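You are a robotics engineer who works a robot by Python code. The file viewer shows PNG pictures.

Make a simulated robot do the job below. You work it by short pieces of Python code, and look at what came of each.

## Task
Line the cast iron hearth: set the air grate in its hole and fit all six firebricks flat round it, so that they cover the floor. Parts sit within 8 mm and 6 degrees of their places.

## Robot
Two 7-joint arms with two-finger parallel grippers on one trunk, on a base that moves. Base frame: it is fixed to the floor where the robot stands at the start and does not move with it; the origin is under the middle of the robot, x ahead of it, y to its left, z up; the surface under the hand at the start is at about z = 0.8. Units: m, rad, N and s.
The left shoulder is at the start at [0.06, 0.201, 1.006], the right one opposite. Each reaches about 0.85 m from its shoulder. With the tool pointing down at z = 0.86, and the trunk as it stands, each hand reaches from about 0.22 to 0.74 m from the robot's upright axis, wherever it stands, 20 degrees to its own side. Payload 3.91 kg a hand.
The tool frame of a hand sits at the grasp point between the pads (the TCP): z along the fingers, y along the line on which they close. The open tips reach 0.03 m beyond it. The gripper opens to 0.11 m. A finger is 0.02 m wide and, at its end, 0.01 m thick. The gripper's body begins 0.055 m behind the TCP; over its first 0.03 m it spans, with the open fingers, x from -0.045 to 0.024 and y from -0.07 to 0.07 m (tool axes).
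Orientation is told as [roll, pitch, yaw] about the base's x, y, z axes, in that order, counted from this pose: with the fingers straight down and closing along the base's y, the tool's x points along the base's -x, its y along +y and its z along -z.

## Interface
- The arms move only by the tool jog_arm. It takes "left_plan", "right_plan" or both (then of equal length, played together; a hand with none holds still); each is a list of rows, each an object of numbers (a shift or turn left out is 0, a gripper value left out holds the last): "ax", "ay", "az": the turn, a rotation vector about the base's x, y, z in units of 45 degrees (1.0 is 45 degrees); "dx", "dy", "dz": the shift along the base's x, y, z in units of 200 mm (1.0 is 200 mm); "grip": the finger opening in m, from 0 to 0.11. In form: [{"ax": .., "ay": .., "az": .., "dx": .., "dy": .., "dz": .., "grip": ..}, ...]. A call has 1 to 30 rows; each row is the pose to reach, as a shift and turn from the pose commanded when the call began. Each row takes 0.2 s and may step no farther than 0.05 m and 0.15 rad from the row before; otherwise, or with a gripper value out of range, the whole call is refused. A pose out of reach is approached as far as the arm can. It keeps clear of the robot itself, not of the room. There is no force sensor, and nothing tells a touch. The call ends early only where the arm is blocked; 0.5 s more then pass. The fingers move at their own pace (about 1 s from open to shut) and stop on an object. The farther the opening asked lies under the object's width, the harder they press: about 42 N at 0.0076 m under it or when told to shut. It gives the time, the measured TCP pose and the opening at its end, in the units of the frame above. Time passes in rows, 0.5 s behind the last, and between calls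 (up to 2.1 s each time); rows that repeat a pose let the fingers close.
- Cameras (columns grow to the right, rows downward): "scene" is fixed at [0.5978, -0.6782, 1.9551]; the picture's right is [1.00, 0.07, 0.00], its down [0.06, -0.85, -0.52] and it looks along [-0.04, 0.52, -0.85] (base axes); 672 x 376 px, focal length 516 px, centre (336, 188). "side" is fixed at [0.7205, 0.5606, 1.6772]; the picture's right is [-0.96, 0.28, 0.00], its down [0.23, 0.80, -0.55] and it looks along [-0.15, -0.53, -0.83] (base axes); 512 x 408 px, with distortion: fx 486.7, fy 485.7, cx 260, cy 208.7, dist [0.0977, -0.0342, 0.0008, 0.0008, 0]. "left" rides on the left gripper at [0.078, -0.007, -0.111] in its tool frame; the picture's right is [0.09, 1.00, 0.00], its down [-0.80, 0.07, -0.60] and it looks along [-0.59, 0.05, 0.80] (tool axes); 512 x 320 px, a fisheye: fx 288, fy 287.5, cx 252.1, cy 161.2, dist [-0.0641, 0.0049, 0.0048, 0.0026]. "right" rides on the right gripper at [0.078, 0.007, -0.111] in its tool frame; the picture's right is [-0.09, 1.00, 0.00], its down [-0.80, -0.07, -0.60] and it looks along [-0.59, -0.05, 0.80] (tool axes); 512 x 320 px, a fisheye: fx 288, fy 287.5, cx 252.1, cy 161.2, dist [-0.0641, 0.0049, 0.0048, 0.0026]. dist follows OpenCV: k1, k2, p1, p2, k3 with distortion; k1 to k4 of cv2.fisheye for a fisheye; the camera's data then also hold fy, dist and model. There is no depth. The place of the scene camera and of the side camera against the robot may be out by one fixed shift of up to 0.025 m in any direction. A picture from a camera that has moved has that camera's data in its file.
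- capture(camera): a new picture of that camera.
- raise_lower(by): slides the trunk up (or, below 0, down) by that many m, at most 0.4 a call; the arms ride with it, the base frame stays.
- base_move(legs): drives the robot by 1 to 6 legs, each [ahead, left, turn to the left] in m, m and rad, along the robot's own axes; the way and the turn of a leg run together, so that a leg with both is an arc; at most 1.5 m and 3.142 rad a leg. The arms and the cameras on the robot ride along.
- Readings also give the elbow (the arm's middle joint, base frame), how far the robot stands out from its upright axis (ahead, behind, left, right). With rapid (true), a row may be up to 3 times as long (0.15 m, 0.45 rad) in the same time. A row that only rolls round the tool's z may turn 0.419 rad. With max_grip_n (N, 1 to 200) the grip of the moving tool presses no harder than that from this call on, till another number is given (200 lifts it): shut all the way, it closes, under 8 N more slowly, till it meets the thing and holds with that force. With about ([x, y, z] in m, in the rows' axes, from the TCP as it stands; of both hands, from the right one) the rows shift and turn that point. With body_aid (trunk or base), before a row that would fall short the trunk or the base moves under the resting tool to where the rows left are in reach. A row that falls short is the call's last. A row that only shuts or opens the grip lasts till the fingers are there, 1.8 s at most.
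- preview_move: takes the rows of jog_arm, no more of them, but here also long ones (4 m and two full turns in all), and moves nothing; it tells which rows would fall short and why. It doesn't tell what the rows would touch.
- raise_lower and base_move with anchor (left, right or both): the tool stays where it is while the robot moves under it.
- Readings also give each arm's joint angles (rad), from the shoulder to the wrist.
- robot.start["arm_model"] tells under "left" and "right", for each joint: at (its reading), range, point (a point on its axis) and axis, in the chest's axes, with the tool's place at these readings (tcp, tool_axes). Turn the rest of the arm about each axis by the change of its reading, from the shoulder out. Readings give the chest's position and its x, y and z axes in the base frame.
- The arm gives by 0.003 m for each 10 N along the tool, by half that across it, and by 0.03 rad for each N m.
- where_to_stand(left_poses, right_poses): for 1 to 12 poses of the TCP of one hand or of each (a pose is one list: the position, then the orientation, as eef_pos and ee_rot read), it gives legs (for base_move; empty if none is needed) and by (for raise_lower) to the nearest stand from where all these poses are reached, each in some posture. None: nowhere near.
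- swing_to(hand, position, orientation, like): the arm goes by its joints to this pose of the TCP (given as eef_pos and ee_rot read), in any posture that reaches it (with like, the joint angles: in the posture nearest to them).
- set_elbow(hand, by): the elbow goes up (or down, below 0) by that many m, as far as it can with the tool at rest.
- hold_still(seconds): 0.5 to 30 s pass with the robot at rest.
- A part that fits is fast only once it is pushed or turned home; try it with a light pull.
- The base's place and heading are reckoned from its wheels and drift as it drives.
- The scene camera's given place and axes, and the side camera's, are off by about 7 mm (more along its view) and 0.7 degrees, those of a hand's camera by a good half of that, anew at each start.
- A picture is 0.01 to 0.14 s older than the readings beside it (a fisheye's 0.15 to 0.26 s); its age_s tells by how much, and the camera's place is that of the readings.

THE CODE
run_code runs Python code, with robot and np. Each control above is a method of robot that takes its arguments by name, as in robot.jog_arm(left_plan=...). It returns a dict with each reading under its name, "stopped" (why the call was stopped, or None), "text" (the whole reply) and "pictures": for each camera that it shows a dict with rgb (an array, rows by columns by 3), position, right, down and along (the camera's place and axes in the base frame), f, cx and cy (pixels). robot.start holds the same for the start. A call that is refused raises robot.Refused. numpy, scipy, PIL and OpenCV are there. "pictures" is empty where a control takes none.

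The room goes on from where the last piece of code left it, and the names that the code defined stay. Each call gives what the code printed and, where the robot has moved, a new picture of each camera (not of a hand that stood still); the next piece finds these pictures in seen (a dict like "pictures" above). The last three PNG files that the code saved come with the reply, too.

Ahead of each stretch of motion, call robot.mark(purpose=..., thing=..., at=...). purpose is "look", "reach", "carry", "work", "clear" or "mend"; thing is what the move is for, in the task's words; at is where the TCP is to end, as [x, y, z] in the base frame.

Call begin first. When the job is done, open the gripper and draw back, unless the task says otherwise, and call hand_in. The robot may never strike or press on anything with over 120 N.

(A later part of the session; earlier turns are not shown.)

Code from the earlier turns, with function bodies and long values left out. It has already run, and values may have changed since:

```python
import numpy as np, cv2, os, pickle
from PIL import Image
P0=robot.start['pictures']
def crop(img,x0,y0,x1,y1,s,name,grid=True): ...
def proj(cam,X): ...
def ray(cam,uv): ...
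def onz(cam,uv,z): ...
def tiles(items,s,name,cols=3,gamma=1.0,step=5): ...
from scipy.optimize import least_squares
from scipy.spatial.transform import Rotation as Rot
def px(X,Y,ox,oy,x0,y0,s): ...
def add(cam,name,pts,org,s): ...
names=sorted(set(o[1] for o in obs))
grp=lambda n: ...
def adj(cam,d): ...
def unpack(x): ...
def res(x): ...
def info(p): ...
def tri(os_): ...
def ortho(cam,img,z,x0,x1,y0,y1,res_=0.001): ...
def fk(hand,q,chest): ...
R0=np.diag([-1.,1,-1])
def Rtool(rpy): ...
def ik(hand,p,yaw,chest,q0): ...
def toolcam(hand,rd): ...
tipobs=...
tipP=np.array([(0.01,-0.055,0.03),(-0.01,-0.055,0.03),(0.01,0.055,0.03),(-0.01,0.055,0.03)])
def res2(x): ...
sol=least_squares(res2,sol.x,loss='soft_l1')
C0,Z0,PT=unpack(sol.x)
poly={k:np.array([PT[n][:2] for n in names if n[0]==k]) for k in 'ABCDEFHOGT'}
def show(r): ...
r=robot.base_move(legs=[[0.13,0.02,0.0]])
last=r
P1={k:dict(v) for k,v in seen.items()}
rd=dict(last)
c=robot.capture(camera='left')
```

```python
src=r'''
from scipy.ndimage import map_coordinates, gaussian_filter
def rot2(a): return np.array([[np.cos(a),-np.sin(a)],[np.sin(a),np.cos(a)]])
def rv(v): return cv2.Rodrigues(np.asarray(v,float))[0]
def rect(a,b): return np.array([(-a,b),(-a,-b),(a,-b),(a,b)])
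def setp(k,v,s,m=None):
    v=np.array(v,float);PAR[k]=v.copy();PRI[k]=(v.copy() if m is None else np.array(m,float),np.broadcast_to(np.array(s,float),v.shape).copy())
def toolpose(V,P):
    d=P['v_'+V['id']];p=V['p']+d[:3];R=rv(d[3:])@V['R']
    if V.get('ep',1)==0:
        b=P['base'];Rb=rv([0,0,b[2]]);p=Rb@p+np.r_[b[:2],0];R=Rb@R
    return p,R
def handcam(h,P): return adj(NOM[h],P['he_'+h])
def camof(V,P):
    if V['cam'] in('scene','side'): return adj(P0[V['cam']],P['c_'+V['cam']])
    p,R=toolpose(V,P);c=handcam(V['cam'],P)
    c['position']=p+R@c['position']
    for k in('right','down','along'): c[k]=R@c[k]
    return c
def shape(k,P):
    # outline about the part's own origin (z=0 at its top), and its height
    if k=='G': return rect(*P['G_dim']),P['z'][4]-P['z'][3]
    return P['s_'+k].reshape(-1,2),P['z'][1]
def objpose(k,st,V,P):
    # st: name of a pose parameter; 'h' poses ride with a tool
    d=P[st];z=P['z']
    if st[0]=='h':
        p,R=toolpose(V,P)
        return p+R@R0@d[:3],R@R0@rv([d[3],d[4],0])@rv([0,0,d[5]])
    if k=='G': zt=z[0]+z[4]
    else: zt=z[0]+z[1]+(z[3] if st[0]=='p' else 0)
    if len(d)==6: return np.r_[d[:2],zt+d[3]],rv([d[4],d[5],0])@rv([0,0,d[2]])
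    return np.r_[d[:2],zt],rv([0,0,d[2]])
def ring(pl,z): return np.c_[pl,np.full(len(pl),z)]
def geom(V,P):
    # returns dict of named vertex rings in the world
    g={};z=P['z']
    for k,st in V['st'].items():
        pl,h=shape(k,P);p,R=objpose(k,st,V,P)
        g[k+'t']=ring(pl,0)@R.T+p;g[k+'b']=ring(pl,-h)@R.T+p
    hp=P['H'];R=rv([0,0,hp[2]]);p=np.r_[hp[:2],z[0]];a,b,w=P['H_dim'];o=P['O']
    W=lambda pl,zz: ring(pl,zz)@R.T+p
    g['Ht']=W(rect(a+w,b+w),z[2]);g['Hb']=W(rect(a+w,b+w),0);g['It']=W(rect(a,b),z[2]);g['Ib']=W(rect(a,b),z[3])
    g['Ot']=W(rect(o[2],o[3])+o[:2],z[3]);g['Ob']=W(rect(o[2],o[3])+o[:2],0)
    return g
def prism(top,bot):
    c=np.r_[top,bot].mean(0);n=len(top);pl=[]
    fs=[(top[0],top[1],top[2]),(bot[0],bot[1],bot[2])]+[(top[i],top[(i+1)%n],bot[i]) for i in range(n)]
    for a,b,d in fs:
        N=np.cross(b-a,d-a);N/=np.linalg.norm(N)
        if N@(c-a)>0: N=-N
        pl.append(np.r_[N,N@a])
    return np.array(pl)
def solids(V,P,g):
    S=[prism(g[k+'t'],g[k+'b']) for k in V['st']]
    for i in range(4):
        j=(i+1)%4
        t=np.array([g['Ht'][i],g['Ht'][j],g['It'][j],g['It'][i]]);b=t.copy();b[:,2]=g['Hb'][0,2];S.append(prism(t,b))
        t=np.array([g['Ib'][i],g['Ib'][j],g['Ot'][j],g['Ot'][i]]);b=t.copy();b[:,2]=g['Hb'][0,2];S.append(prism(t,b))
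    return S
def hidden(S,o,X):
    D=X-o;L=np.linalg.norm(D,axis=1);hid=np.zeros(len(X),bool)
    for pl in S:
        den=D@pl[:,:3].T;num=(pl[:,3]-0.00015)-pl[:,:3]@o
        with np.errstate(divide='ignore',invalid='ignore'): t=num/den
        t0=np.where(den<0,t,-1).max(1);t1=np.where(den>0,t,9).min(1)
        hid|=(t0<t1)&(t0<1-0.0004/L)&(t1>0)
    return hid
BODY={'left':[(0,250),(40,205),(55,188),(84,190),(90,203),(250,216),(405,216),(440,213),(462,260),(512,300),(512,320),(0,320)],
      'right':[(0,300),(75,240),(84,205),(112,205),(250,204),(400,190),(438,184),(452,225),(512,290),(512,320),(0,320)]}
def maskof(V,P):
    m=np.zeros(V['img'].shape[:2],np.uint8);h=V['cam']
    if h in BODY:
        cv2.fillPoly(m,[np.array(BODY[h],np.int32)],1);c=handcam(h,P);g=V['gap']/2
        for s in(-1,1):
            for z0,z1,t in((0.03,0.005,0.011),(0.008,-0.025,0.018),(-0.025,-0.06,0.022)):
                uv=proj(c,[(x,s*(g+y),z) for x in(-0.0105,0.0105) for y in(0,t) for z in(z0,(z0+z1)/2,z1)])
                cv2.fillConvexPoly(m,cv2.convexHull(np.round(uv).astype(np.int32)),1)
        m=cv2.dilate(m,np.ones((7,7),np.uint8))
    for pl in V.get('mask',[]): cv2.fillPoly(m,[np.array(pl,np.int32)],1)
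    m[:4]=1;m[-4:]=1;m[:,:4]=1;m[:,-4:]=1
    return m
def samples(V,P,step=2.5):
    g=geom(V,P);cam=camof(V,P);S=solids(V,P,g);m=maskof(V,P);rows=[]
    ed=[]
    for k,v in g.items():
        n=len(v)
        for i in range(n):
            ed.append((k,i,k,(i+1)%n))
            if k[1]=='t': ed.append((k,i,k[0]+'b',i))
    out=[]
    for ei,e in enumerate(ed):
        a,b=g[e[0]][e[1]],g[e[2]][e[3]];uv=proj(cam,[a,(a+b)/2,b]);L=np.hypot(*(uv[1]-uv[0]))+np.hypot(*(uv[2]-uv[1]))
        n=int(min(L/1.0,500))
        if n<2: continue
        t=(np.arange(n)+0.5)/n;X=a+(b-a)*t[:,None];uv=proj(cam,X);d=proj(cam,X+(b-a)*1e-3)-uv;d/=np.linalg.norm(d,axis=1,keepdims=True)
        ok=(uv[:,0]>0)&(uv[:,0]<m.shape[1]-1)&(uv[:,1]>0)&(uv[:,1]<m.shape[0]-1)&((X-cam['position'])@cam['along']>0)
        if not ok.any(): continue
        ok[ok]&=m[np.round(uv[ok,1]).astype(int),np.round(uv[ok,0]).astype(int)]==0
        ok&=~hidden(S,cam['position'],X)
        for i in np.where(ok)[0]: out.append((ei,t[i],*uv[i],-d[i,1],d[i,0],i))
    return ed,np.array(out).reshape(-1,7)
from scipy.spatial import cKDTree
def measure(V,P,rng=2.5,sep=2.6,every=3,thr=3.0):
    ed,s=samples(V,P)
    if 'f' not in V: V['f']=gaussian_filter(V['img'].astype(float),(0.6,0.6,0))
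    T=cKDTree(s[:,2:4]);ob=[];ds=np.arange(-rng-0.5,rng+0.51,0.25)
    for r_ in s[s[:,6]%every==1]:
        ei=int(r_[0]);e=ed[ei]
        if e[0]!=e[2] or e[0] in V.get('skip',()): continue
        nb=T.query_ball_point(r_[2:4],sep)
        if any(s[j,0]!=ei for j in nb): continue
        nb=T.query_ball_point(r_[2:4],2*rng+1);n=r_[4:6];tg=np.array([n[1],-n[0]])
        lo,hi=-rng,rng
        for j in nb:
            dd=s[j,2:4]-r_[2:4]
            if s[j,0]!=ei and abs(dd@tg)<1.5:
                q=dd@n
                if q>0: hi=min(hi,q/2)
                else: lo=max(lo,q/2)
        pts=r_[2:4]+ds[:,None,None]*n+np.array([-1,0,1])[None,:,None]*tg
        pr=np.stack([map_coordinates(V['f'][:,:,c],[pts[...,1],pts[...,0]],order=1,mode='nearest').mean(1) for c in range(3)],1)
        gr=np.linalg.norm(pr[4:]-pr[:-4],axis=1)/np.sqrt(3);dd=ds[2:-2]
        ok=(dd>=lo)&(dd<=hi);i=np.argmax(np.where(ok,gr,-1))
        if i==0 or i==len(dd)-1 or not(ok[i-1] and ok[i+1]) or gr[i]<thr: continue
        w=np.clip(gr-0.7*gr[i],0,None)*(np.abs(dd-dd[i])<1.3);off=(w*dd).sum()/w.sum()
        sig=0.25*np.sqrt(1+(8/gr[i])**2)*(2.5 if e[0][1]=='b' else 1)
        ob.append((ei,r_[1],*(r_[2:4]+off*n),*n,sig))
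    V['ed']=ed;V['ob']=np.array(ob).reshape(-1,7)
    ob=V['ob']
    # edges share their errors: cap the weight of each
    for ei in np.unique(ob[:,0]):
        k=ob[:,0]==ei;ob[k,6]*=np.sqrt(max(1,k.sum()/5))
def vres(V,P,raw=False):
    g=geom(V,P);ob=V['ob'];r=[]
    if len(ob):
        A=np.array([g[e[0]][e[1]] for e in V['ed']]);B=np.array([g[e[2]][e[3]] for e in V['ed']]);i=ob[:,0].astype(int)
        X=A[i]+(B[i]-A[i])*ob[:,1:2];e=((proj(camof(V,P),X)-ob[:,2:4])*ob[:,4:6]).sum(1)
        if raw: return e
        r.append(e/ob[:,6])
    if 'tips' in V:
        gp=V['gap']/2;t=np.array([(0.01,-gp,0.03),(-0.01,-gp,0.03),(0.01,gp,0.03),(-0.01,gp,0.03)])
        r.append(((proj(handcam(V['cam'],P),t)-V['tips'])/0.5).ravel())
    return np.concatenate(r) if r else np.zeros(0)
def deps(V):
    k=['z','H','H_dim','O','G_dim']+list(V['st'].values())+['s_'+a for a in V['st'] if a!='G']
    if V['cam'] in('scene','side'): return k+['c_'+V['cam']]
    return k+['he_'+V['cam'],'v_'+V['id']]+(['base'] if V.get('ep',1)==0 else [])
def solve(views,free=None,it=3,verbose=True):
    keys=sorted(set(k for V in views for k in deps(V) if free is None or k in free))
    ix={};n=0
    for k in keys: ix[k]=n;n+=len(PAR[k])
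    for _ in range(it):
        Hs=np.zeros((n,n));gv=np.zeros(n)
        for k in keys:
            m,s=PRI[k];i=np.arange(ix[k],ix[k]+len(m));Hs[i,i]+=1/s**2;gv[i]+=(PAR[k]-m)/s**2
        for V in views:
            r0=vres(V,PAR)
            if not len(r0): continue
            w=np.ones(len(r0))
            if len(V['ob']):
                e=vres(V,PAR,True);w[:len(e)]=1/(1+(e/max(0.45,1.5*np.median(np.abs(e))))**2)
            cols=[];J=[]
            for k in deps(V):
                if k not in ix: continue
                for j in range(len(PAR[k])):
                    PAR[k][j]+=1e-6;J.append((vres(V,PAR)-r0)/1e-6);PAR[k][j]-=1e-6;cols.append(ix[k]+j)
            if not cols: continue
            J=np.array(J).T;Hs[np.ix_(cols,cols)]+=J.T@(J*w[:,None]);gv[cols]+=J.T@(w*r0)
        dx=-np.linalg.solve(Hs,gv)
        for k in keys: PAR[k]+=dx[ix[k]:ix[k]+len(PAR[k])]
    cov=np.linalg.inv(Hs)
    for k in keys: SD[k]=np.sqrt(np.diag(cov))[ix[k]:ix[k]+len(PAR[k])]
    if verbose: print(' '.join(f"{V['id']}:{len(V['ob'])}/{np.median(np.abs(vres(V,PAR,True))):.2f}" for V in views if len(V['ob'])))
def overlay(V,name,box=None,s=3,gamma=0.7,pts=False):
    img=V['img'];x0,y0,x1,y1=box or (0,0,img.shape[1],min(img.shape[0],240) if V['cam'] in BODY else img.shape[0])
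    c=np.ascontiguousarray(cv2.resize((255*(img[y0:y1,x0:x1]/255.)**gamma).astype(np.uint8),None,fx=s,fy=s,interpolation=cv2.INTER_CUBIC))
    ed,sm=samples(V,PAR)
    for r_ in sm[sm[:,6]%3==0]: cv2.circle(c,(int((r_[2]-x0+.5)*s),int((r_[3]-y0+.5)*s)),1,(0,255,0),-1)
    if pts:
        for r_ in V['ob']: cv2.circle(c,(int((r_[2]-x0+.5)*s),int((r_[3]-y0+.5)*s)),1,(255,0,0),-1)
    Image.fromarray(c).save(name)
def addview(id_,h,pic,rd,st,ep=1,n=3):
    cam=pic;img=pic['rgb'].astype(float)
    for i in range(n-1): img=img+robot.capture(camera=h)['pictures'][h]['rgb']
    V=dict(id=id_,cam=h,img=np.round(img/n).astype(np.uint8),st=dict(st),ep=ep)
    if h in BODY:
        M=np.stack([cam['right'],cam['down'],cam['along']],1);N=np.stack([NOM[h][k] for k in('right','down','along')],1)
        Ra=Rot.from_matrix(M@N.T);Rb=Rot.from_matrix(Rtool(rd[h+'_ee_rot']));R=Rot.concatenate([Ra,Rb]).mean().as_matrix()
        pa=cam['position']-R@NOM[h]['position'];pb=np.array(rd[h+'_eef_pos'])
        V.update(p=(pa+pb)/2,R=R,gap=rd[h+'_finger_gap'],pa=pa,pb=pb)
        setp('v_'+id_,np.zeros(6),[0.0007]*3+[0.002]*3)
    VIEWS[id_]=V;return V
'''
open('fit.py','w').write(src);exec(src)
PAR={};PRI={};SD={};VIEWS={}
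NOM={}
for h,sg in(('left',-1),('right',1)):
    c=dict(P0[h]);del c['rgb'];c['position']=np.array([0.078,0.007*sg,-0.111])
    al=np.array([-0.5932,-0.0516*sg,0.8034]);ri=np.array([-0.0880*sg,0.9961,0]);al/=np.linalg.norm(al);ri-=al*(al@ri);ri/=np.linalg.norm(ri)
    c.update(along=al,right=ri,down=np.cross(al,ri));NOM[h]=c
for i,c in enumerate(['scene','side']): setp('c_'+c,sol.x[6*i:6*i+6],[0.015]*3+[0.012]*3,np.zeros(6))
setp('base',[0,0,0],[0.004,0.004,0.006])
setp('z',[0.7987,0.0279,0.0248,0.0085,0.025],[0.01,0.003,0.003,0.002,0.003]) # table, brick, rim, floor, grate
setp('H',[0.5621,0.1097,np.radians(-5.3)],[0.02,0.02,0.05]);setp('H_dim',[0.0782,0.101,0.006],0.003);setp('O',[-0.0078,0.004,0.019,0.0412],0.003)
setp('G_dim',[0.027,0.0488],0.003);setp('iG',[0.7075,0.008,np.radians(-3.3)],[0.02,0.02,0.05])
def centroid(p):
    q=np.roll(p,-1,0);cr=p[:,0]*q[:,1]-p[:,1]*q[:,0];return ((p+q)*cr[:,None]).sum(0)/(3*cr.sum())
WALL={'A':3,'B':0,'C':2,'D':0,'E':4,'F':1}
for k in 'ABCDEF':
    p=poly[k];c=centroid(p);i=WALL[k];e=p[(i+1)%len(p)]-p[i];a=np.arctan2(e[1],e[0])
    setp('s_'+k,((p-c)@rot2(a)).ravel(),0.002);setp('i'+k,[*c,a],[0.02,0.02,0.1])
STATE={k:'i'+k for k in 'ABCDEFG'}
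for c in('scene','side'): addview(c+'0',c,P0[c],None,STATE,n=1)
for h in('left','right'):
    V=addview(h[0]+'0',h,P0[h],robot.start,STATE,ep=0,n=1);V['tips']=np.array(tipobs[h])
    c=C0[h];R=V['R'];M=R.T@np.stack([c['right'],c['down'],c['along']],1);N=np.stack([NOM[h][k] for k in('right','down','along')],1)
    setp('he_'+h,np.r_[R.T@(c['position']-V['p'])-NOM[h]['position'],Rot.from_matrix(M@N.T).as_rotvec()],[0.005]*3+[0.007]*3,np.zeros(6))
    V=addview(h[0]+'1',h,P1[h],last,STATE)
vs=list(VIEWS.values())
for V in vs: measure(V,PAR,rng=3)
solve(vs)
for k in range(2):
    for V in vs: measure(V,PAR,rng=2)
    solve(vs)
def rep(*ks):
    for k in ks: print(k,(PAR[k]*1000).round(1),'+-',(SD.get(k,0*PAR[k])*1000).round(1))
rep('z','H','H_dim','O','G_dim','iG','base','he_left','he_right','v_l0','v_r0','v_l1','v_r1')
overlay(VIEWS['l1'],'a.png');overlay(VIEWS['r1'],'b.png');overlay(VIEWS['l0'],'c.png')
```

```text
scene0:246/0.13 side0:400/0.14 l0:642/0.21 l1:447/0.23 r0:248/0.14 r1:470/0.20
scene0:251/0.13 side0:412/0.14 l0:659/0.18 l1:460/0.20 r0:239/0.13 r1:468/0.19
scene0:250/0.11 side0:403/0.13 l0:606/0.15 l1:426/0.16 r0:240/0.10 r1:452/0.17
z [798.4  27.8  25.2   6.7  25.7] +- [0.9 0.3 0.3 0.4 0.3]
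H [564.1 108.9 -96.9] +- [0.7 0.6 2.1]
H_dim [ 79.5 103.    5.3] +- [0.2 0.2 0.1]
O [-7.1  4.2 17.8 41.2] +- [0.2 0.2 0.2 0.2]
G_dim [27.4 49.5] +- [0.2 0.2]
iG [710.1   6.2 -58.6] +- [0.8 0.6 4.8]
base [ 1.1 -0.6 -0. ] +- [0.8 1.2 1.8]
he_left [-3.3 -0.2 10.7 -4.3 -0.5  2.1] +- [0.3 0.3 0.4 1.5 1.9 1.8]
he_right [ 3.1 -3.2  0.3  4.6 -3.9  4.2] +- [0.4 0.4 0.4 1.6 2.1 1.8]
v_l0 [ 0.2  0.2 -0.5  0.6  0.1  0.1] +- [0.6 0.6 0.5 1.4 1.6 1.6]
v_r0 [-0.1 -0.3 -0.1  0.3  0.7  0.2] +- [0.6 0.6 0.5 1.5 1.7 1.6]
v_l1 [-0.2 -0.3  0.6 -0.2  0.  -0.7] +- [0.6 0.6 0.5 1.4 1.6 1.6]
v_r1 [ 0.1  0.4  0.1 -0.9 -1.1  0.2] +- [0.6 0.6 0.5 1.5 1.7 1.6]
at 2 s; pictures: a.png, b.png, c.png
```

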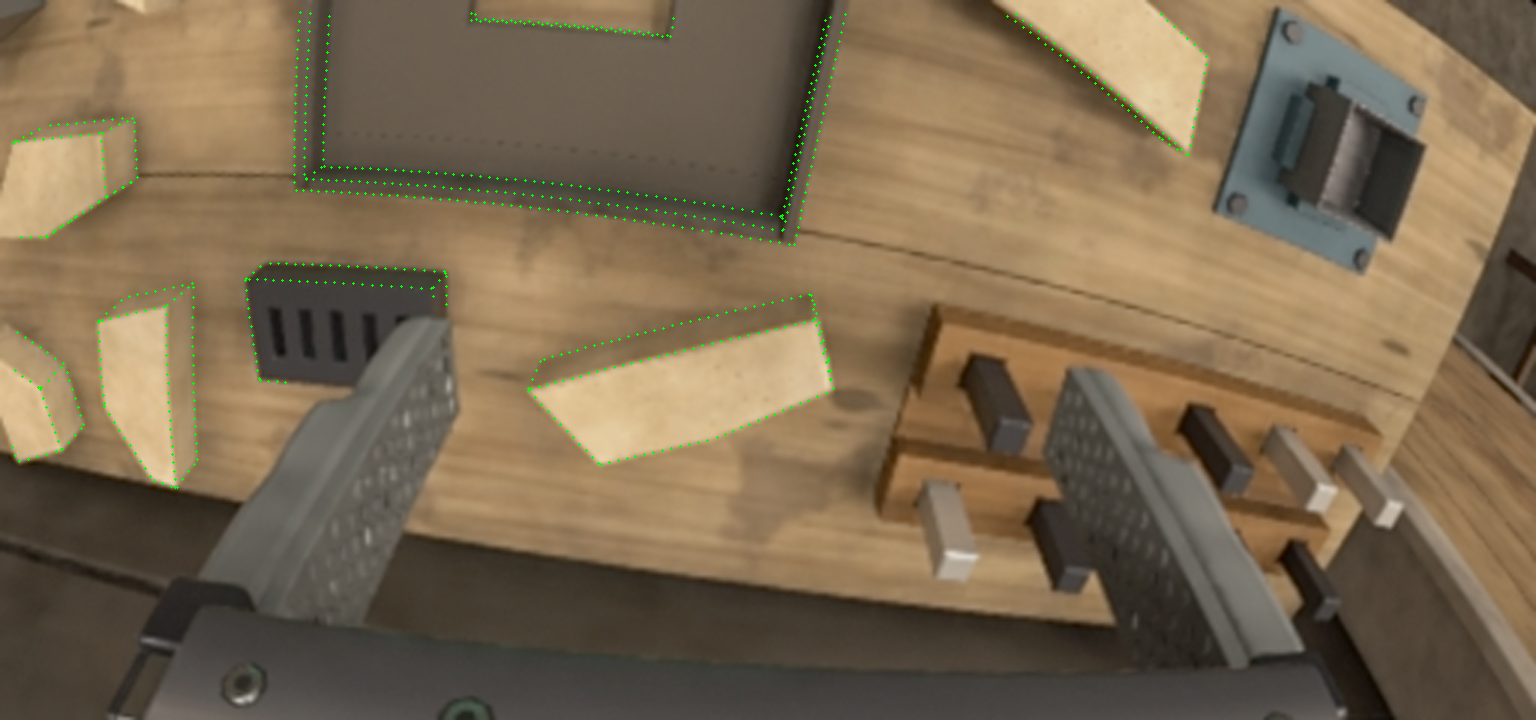

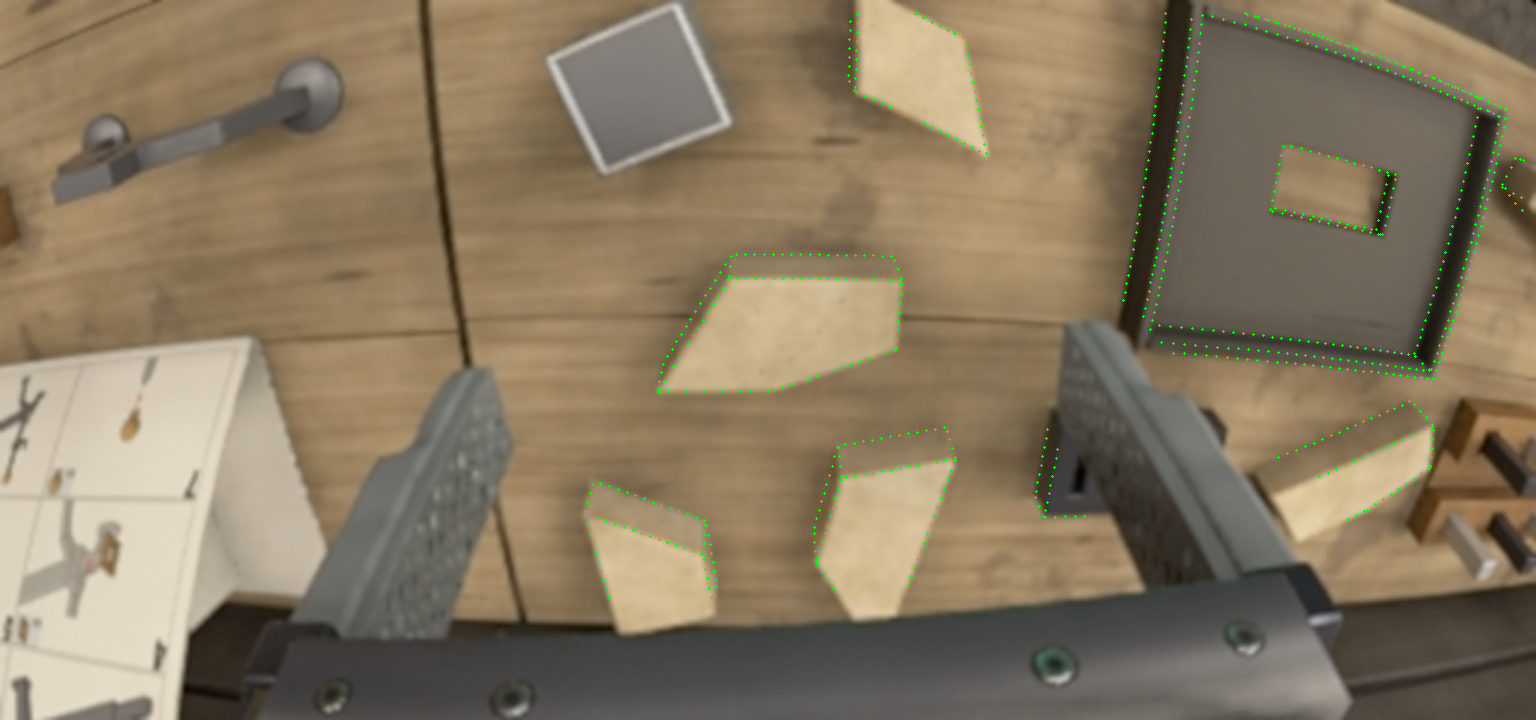

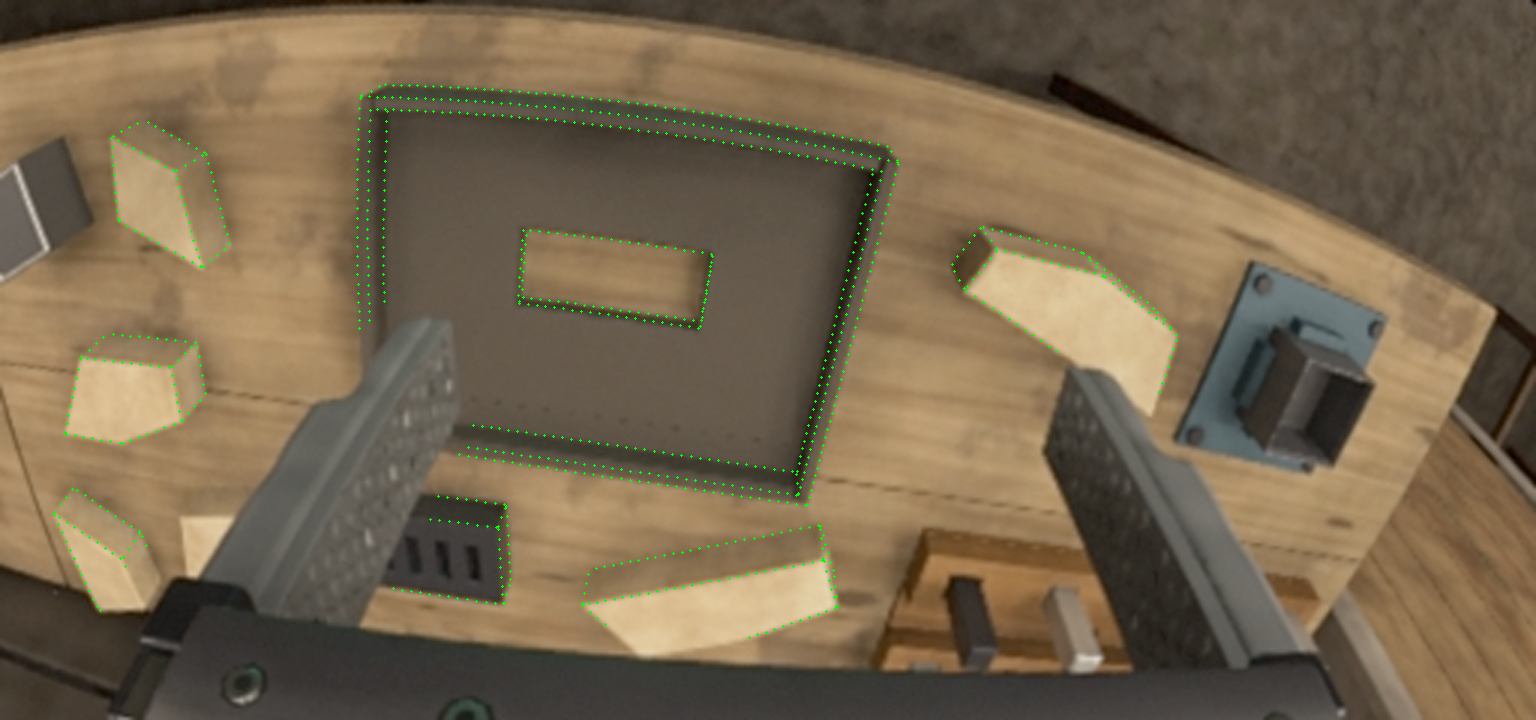

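```python
src2=r'''
ANG={'A':-90,'B':180,'C':-90,'D':90,'E':0,'F':90}
# (part, edge) against (other, edge); I = inner wall, G = grate ; rect edges: 0 -u,1 -v,2 +u,3 +v
ADJ=[('A',3,'I',0),('A',2,'I',3),('A',0,'G',0),('A',1,'B',1),('A',4,'C',1),
('B',0,'I',3),('B',4,'I',2),('B',2,'G',3),('B',3,'F',2),
('F',1,'I',2),('F',3,'G',2),('F',0,'D',1),
('D',0,'I',2),('D',4,'I',1),('D',2,'G',2),('D',3,'E',0),
('E',4,'I',1),('E',3,'I',0),('E',1,'G',1),('E',2,'C',3),('C',2,'I',0),('C',0,'G',0)]
def hpoly(k,q): return shape(k,PAR)[0]@rot2(q[2]).T+q[:2]
def gaps(L):
    pl={k:hpoly(k,q) for k,q in L.items()};pl['I']=rect(*PAR['H_dim'][:2]);out={}
    for a,i,b,j in ADJ:
        if a not in pl or b not in pl: continue
        p=pl[a];q=pl[b];e=q[(j+1)%len(q)]-q[j];n=np.array([e[1],-e[0]])/np.hypot(*e)*(-1 if b=='I' else 1)
        out[f'{a}{b}{j if b=="I" else ""}']=np.array([(p[i]-q[j])@n,(p[(i+1)%len(p)]-q[j])@n])
    return out
def layout(fixed={},show=True):
    fixed=dict(fixed);fixed.setdefault('G',np.r_[PAR['O'][:2],0])
    fr=[k for k in 'ABCDEF' if k not in fixed]
    ini={'A':(-.058,.04),'B':(.02,.08),'C':(-.058,-.04),'D':(.05,-.06),'E':(-.02,-.08),'F':(.05,.02)}
    def mk(x): return {**fixed,**{k:x[3*i:3*i+3] for i,k in enumerate(fr)}}
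    def f(x):
        g=gaps(mk(x));return np.concatenate([v-x[-1] for k,v in g.items() if k[0] in fr or k[1] in fr])*1000
    s=least_squares(f,np.r_[np.concatenate([[*ini[k],np.radians(ANG[k])] for k in fr]),0.003]);L=mk(s.x)
    if show: print('gap',round(s.x[-1]*1000,2),{k:(v*1000).round(1).tolist() for k,v in gaps(L).items()})
    return L
def h2w(q): H=PAR['H'];return np.r_[H[:2]+rot2(H[2])@q[:2],q[2]+H[2]]
def w2h(q): H=PAR['H'];return np.r_[rot2(-H[2])@(q[:2]-H[:2]),q[2]-H[2]]
def ss(t): t=np.clip(t,0,1);return t*t*(3-2*t)
def trap(t,a=0.2):
    t=np.clip(t,0,1);v=1/(1-a)
    return np.where(t<a,v*t*t/(2*a),np.where(t>1-a,1-v*(1-t)**2/(2*a),v*(t-a/2)))
def rows_of(hand,path):
    # path: rows of absolute [x,y,z,yaw,grip,(tiltx,tilty)] commands
    c=CMD[hand];out=[];Rc=rv([c[5],c[6],0])@rv([0,0,c[3]])
    for p in path:
        R=rv([p[5],p[6],0])@rv([0,0,p[3]]);a=Rot.from_matrix(R@Rc.T).as_rotvec()/(np.pi/4);d=(p[:3]-c[:3])/0.2
        out.append(dict(dx=float(d[0]),dy=float(d[1]),dz=float(d[2]),ax=float(a[0]),ay=float(a[1]),az=float(a[2]),grip=float(p[4])))
    return out
def run(hand,path,preview=False,**kw):
    global last
    path=[np.array(p,float) for p in path];rows=rows_of(hand,path)
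    if preview: return print(robot.preview_move(**{hand+'_plan':rows})['text'])
    r=robot.jog_arm(**{hand+'_plan':rows},**kw);last=r;CMD[hand]=path[-1].copy()
    print(hand,'t',r['time_s'],'stopped',r['stopped'],'cmd',CMD[hand].round(4).tolist(),'\n  pos',r[hand+'_eef_pos'],r[hand+'_ee_rot'],'gap',r[hand+'_finger_gap'],'q',r[hand+'_joint angles'],'chest',r['chest position'])
    if r['stopped']: print(r['text']);raise RuntimeError('stopped')
    return r
def arc(a,b,ztop=None,n=None,up=0.25,down=0.3,lead=0.1,trail=0.06,g=(0.15,0.7),vmax=0.04):
    # flowing path from a to b; rises to ztop first, turns and sets the fingers on the way
    a=np.array(a,float);b=np.array(b,float)
    for n in ([n] if n else range(5,31)):
        t=np.arange(1,n+1)/n
        if ztop is None: s=trap(t,0.25);P=a+(b-a)*s[:,None]
        else:
            s=trap((t-lead)/(1-lead-trail),0.18);P=a+(b-a)*s[:,None]
            P[:,2]=a[2]+(ztop-a[2])*ss(t/up)+(b[2]-ztop)*ss((t-1+down)/down)
        P[:,4]=a[4]+(b[4]-a[4])*ss((t-g[0])/(g[1]-g[0]))
        D=np.diff(np.r_[[a],P],axis=0)
        if np.linalg.norm(D[:,:3],axis=1).max()<=vmax and np.abs(D[:,3]).max()<=0.146: break
    else: raise ValueError('too long')
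    return P
def line(a,b,n):
    a=np.array(a,float);b=np.array(b,float);return a+(b-a)*ss(np.arange(1,n+1)/n)[:,None]
def look(id_,h,st=None):
    pic=robot.capture(camera=h)['pictures'][h]
    V=addview(id_,h,pic,last,st or STATE);V['cmd']=CMD[h].copy();return V
def vpose(V):
    p,R=toolpose(V,PAR);e=Rot.from_matrix(R@R0).as_euler('zyx');M=R@R0
    yaw=np.arctan2(M[1,0],M[0,0]);yaw+=2*np.pi*np.round((V['cmd'][3]-yaw)/(2*np.pi))
    tl=Rot.from_matrix(M@rv([0,0,-yaw])).as_rotvec()
    return np.r_[p,yaw,V['gap'],tl[:2]]
'''
open('mot.py','w').write(src2);exec(src2)
LAY=layout()
for k,q in LAY.items(): print(k,(q[:2]*1000).round(1),np.degrees(q[2]).round(1),'world',h2w(q).round(4),'area',round(cv2.contourArea((shape(k,PAR)[0]*1000).astype(np.float32))), (shape(k,PAR)[0]*1000).round(1).tolist())
im=np.full((900,700,3),40,np.uint8)
cvp=lambda p:np.round(np.c_[350+p[:,0]*4000,450-p[:,1]*4000]).astype(np.int32)
cv2.polylines(im,[cvp(rect(*PAR['H_dim'][:2]))],True,(200,200,200),1)
for k,q in LAY.items():
    cv2.fillPoly(im,[cvp(hpoly(k,q))],(220,180,120) if k!='G' else (100,100,110));cv2.putText(im,k,tuple(int(a) for a in cvp(q[None,:2])[0]),0,1,(0,0,0),2)
Image.fromarray(im).save('a.png')
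CMD={'left':np.array([0.6147,0.1897,1.0458,0.002,0.11,0,0]),'right':np.array([0.5333,-0.170,1.0475,0.0,0.11,0,0])}
g=PAR['iG'];tgt=np.array([g[0],g[1],0.885,g[2]+np.pi/2,0.08,0,0])
path=arc(CMD['left'],tgt);print(len(path));run('left',path,preview=True)
```

```text
gap 2.3 {'AI0': [2.7, 2.2], 'AI3': [2.7, 1.9], 'AG': [2.3, 2.1], 'AB': [2.6, 2.5], 'AC': [1.6, 3.2], 'BI3': [2.0, 1.5], 'BI2': [2.4, 2.6], 'BG': [1.5, 1.5], 'BF': [2.5, 2.3], 'FI2': [2.2, 1.4], 'FG': [1.9, 1.5], 'FD': [2.1, 2.8], 'DI2': [2.0, 2.1], 'DI1': [2.5, 2.4], 'DG': [2.0, 2.3], 'DE': [2.4, 2.1], 'EI1': [2.9, 2.9], 'EI0': [1.9, 2.4], 'EG': [3.1, 2.6], 'EC': [2.3, 2.5], 'CI0': [2.3, 3.1], 'CG': [2.5, 2.8]}
G [-7.1  4.2] 0.0 world [ 0.5574  0.1138 -0.0969] area 5426 [[-27.4, 49.5], [-27.4, -49.5], [27.4, -49.5], [27.4, 49.5]]
A [-59.1  42.6] -89.8 world [ 0.5093  0.157  -1.665 ] area 3940 [[40.4, 22.2], [-10.4, 22.5], [-57.7, 4.9], [-58.5, -17.5], [60.0, -18.3]]
B [14.  79.9] 179.8 world [0.5857 0.1872 3.0414] area 5236 [[-62.8, -21.3], [66.3, -21.4], [48.5, 24.9], [-7.2, 24.8], [-63.1, 13.2]]
C [-57.8 -37. ] -90.2 world [ 0.503   0.0777 -1.6713] area 2081 [[10.0, 20.7], [-35.6, 20.3], [-17.7, -19.5], [41.1, -18.5]]
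D [ 50.7 -51.9] 89.9 world [0.6095 0.0524 1.4717] area 4297 [[-48.6, -26.9], [23.6, -26.6], [56.9, 28.5], [5.3, 28.2], [-48.6, 6.4]]
E [-16.8 -77.1] -0.5 world [ 0.5399  0.0338 -0.105 ] area 4914 [[58.8, -22.4], [37.3, 29.0], [-17.7, 29.1], [-60.7, -5.5], [-60.1, -23.5]]
F [52.9 24.4] 89.8 world [0.6191 0.1281 1.4705] area 3739 [[-16.7, 31.0], [-49.3, -24.5], [40.0, -25.0], [28.2, 30.8]]
14
every row is in reach
at 2 s; pictures: scene, side, a.png
```

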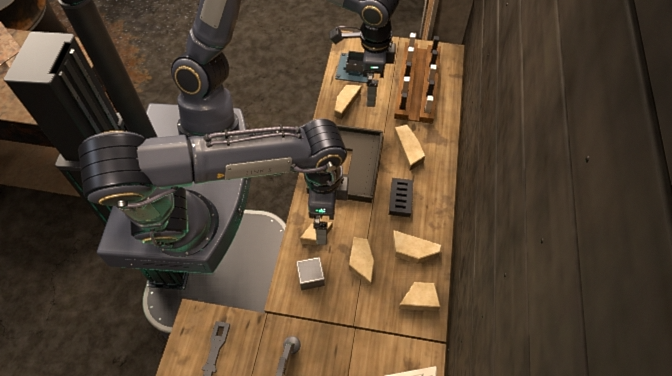

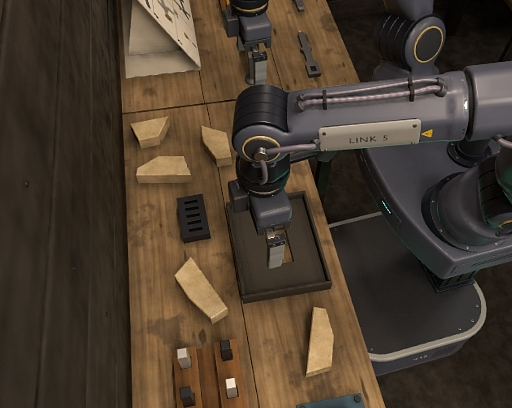

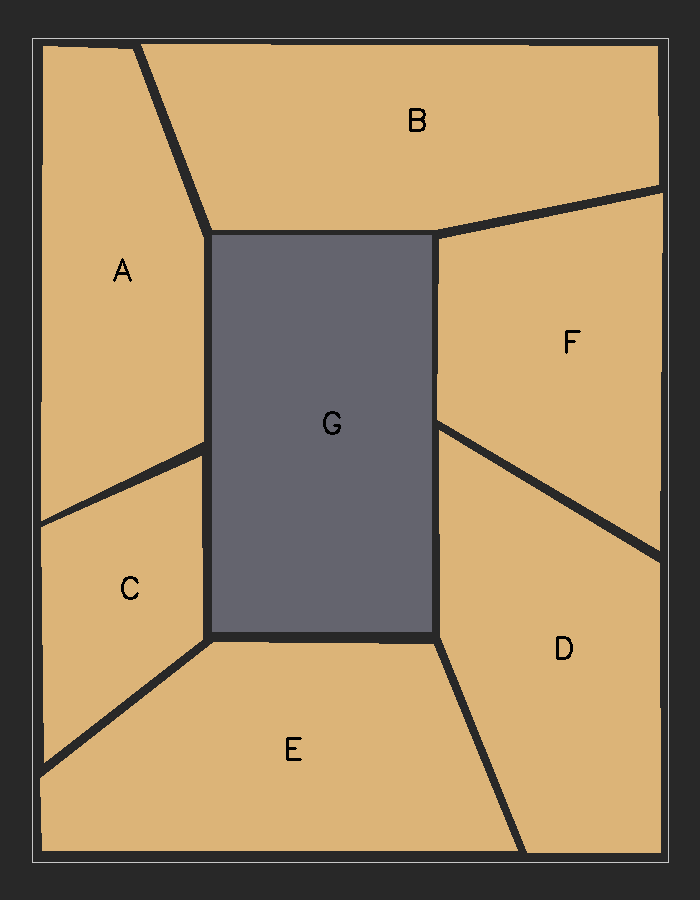

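```python
robot.mark(purpose='reach',thing='air grate',at=[float(g[0]),float(g[1]),0.841])
r=run('left',path)
V=look('lG0','left')
overlay(V,'b.png')
```

```text
left t 5.4 stopped None cmd [0.7101, 0.0062, 0.885, 1.5122, 0.08, 0.0, 0.0] 
  pos [0.7073, 0.0067, 0.8859] [0.001, -0.003, 1.51] gap 0.0804 q [-0.557, 1.084, -0.291, 1.028, -0.072, 1.189, 1.939] chest [0.1317, 0.0179, 1.0058]
at 5 s; pictures: scene, left, side, b.png
```

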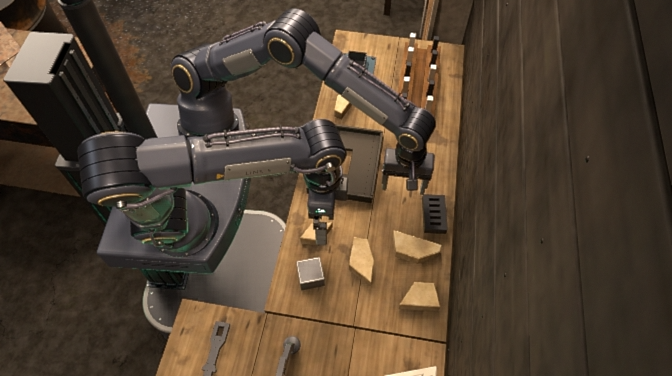

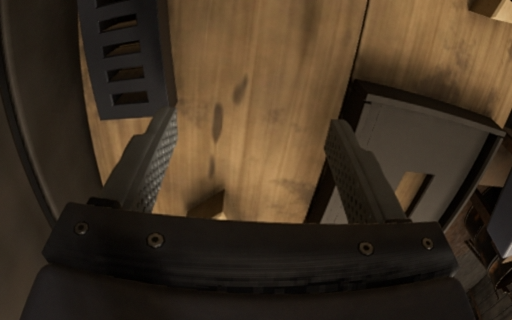

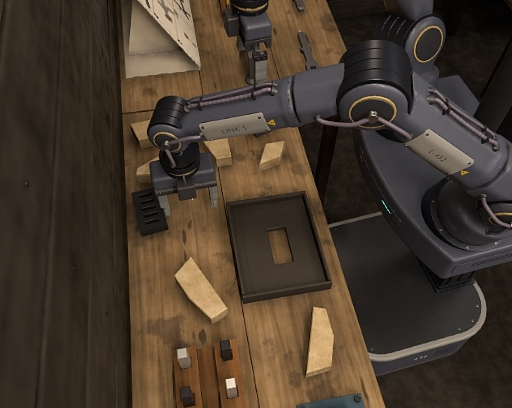

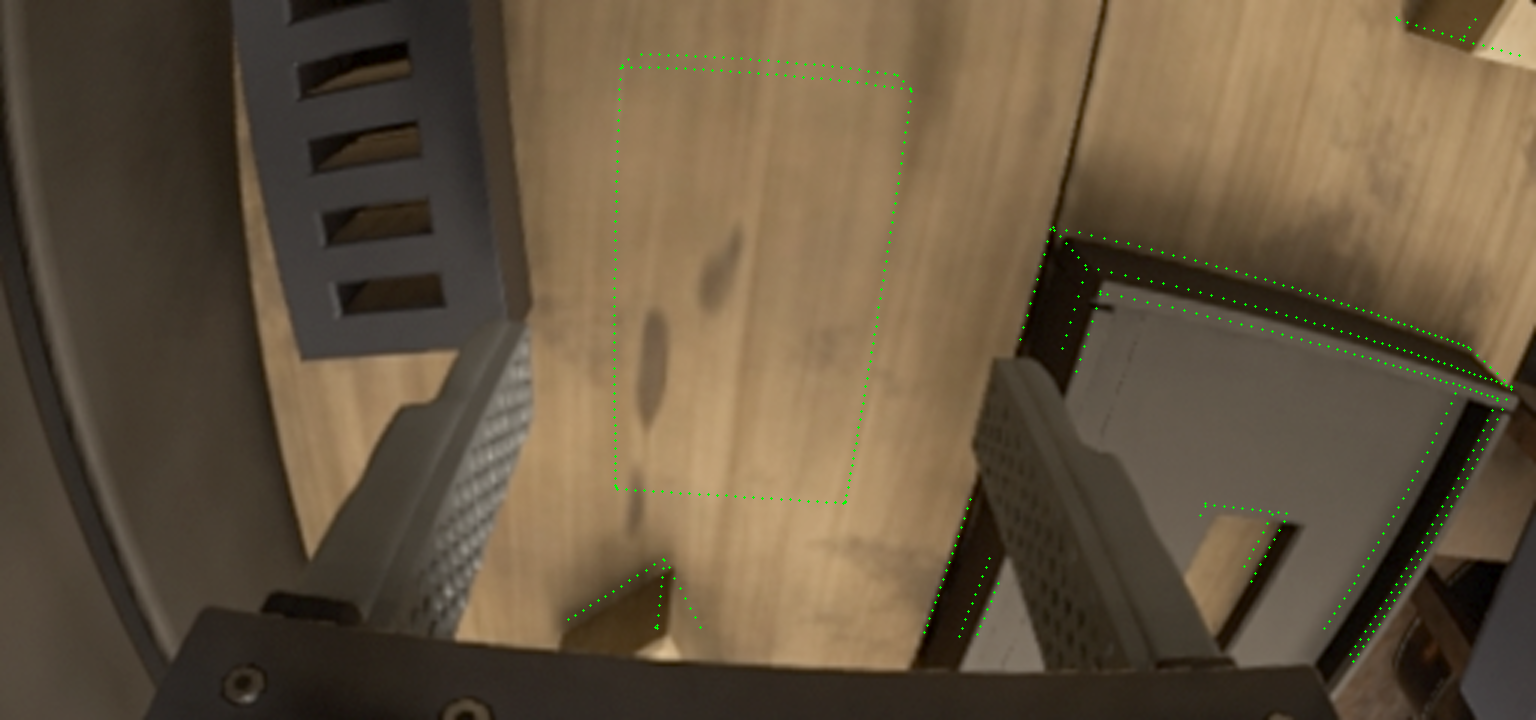

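```python
Pn={c:robot.capture(camera=c)['pictures'][c] for c in('scene','side','right')}
tiles([(Pn['scene']['rgb'],380,120,130,140)],7,'a.png',cols=1,gamma=0.6)
tiles([(Pn['side']['rgb'],100,120,130,140)],7,'b.png',cols=1,gamma=0.6)
tiles([(Pn['right']['rgb'],150,80,362,160)],4,'c.png',cols=1,gamma=0.6,step=10)
print(onz(camof(VIEWS['scene0'],PAR),[(423,195),(422,228),(447,230),(447,197)],0.824).round(4))
print(onz(camof(V,PAR),[(100,119),(167,115)],0.824).round(4))
```

```text
[[ 0.7651  0.0095  0.824 ]
 [ 0.7616 -0.0841  0.824 ]
 [ 0.8216 -0.085   0.824 ]
 [ 0.825   0.0082  0.824 ]]
[[0.8159 0.0169 0.824 ]
 [0.7633 0.0157 0.824 ]]
at 5 s; pictures: a.png, b.png, c.png
```

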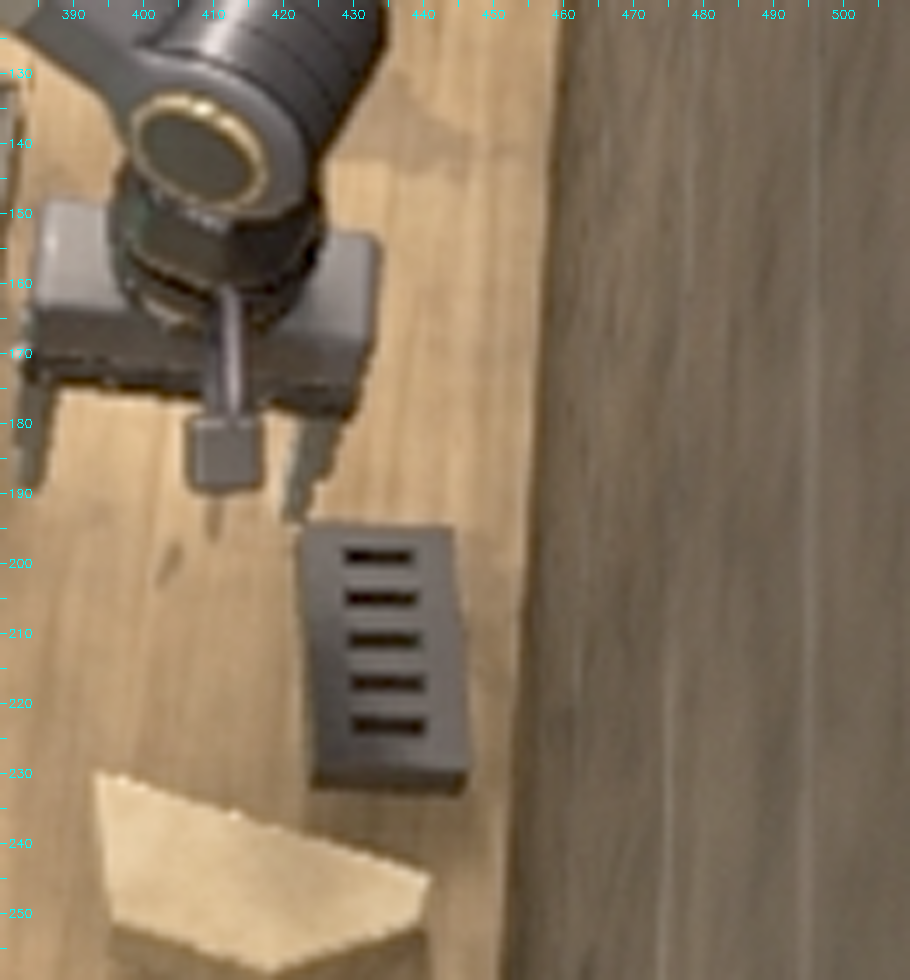

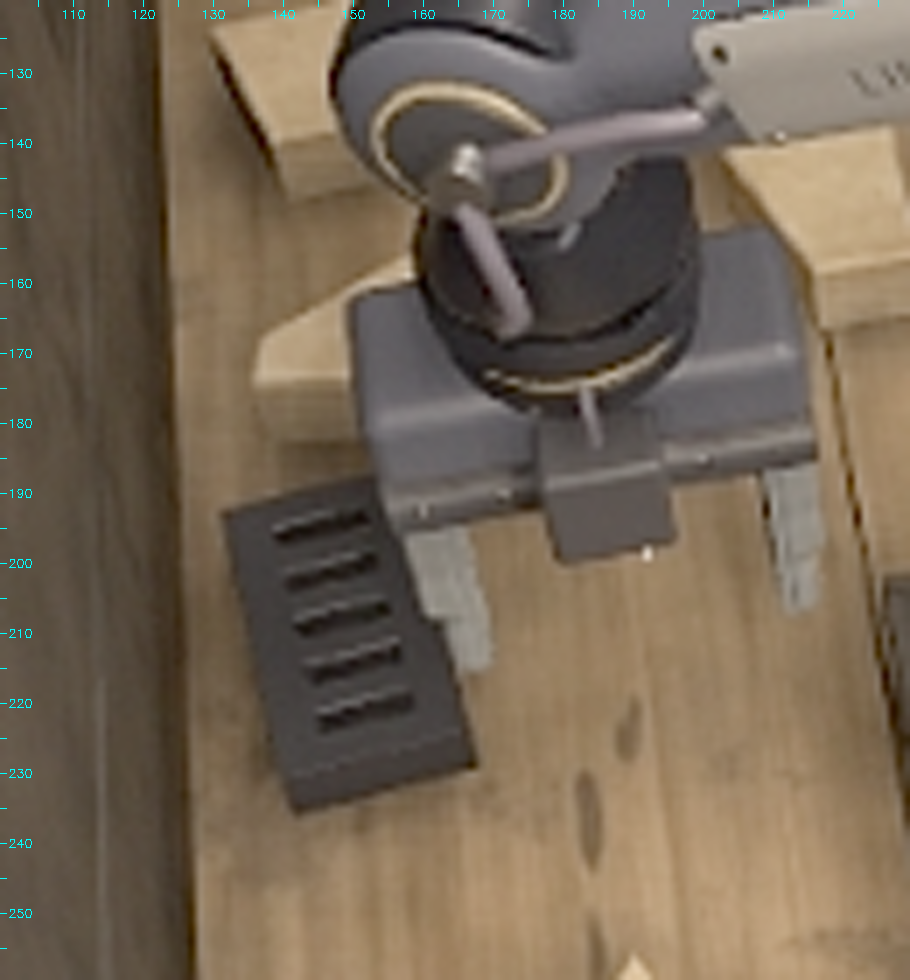

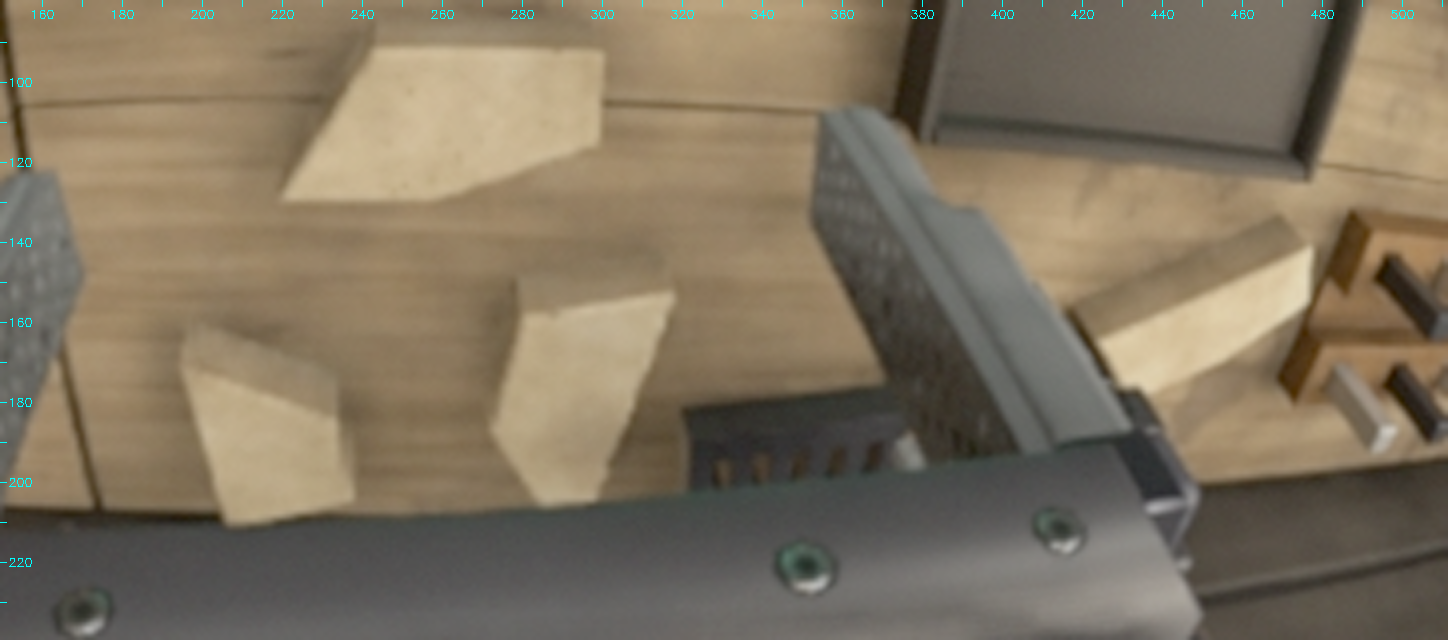

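```python
setp('iG2',[0.792,-0.035,np.radians(1.5)],[0.02,0.02,0.05]);STATE['G']='iG2';V['st']=dict(STATE)
Vs=addview('scene1','scene',Pn['scene'],None,{'G':'iG2'});Vs['skip']=('Ht','Hb','It','Ib','Ot','Ob')
Vd=addview('side1','side',Pn['side'],None,{'G':'iG2'});Vd['mask']=[[(148,150),(222,150),(222,218),(162,218),(152,195)]]
for W in(Vs,Vd): measure(W,PAR,rng=3)
solve([Vs,Vd],free=['iG2'])
for W in(Vs,Vd): measure(W,PAR,rng=2)
solve([Vs,Vd],free=['iG2']);rep('iG2')
overlay(V,'a.png',gamma=0.5)
cs,cd=camof(Vs,PAR),camof(Vd,PAR)
def wallimg(cam,img,x0):
    ys=np.arange(-0.6,0.5,0.002);zs=np.arange(1.25,0.5,-0.002);Y,Z=np.meshgrid(ys,zs)
    X=x0+0.0945*Y;uv=proj(cam,np.c_[X.ravel(),Y.ravel(),Z.ravel()]).astype(np.float32)
    g=cv2.cvtColor(img,cv2.COLOR_RGB2GRAY).astype(np.float32)
    return cv2.remap(g,uv[:,0].reshape(X.shape),uv[:,1].reshape(X.shape),cv2.INTER_LINEAR,borderValue=np.nan)
for x0 in np.arange(0.84,1.0,0.01):
    a=wallimg(cs,VIEWS['scene0']['img'],x0);b=wallimg(cd,VIEWS['side0']['img'],x0)
    a=a-gaussian_filter(a,5);b=b-gaussian_filter(b,5);ok=np.isfinite(a)&np.isfinite(b);ok[215:]=False
    print(round(x0,2),round(np.corrcoef(a[ok],b[ok])[0,1],3),end=' | ')
print(onz(cs,[(455.0,200),(452.3,240),(459,130)],0.799).round(3))
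Image.fromarray(cv2.resize((255*(VIEWS['scene0']['img'][:,400:]/255.)**0.5).astype(np.uint8),None,fx=3,fy=3)).save('b.png')
```

```text
scene1:26/0.23 side1:182/0.22
scene1:26/0.23 side1:185/0.22
iG2 [793.3 -35.4  31.9] +- [0.3 0.2 9.1]
0.84 0.036 | 0.85 -0.07 | 0.86 0.2 | 0.87 -0.073 | 0.88 -0.077 | 0.89 0.013 | 0.9 0.027 | 0.91 0.025 | 0.92 0.025 | 0.93 0.005 | 0.94 -0.007 | 0.95 -0.033 | 0.96 -0.068 | 0.97 -0.041 | 0.98 0.082 | 0.99 0.079 | 1.0 0.058 | [[ 0.85   0.016  0.799]
 [ 0.838 -0.098  0.799]
 [ 0.871  0.245  0.799]]
at 5 s; pictures: a.png, b.png
```

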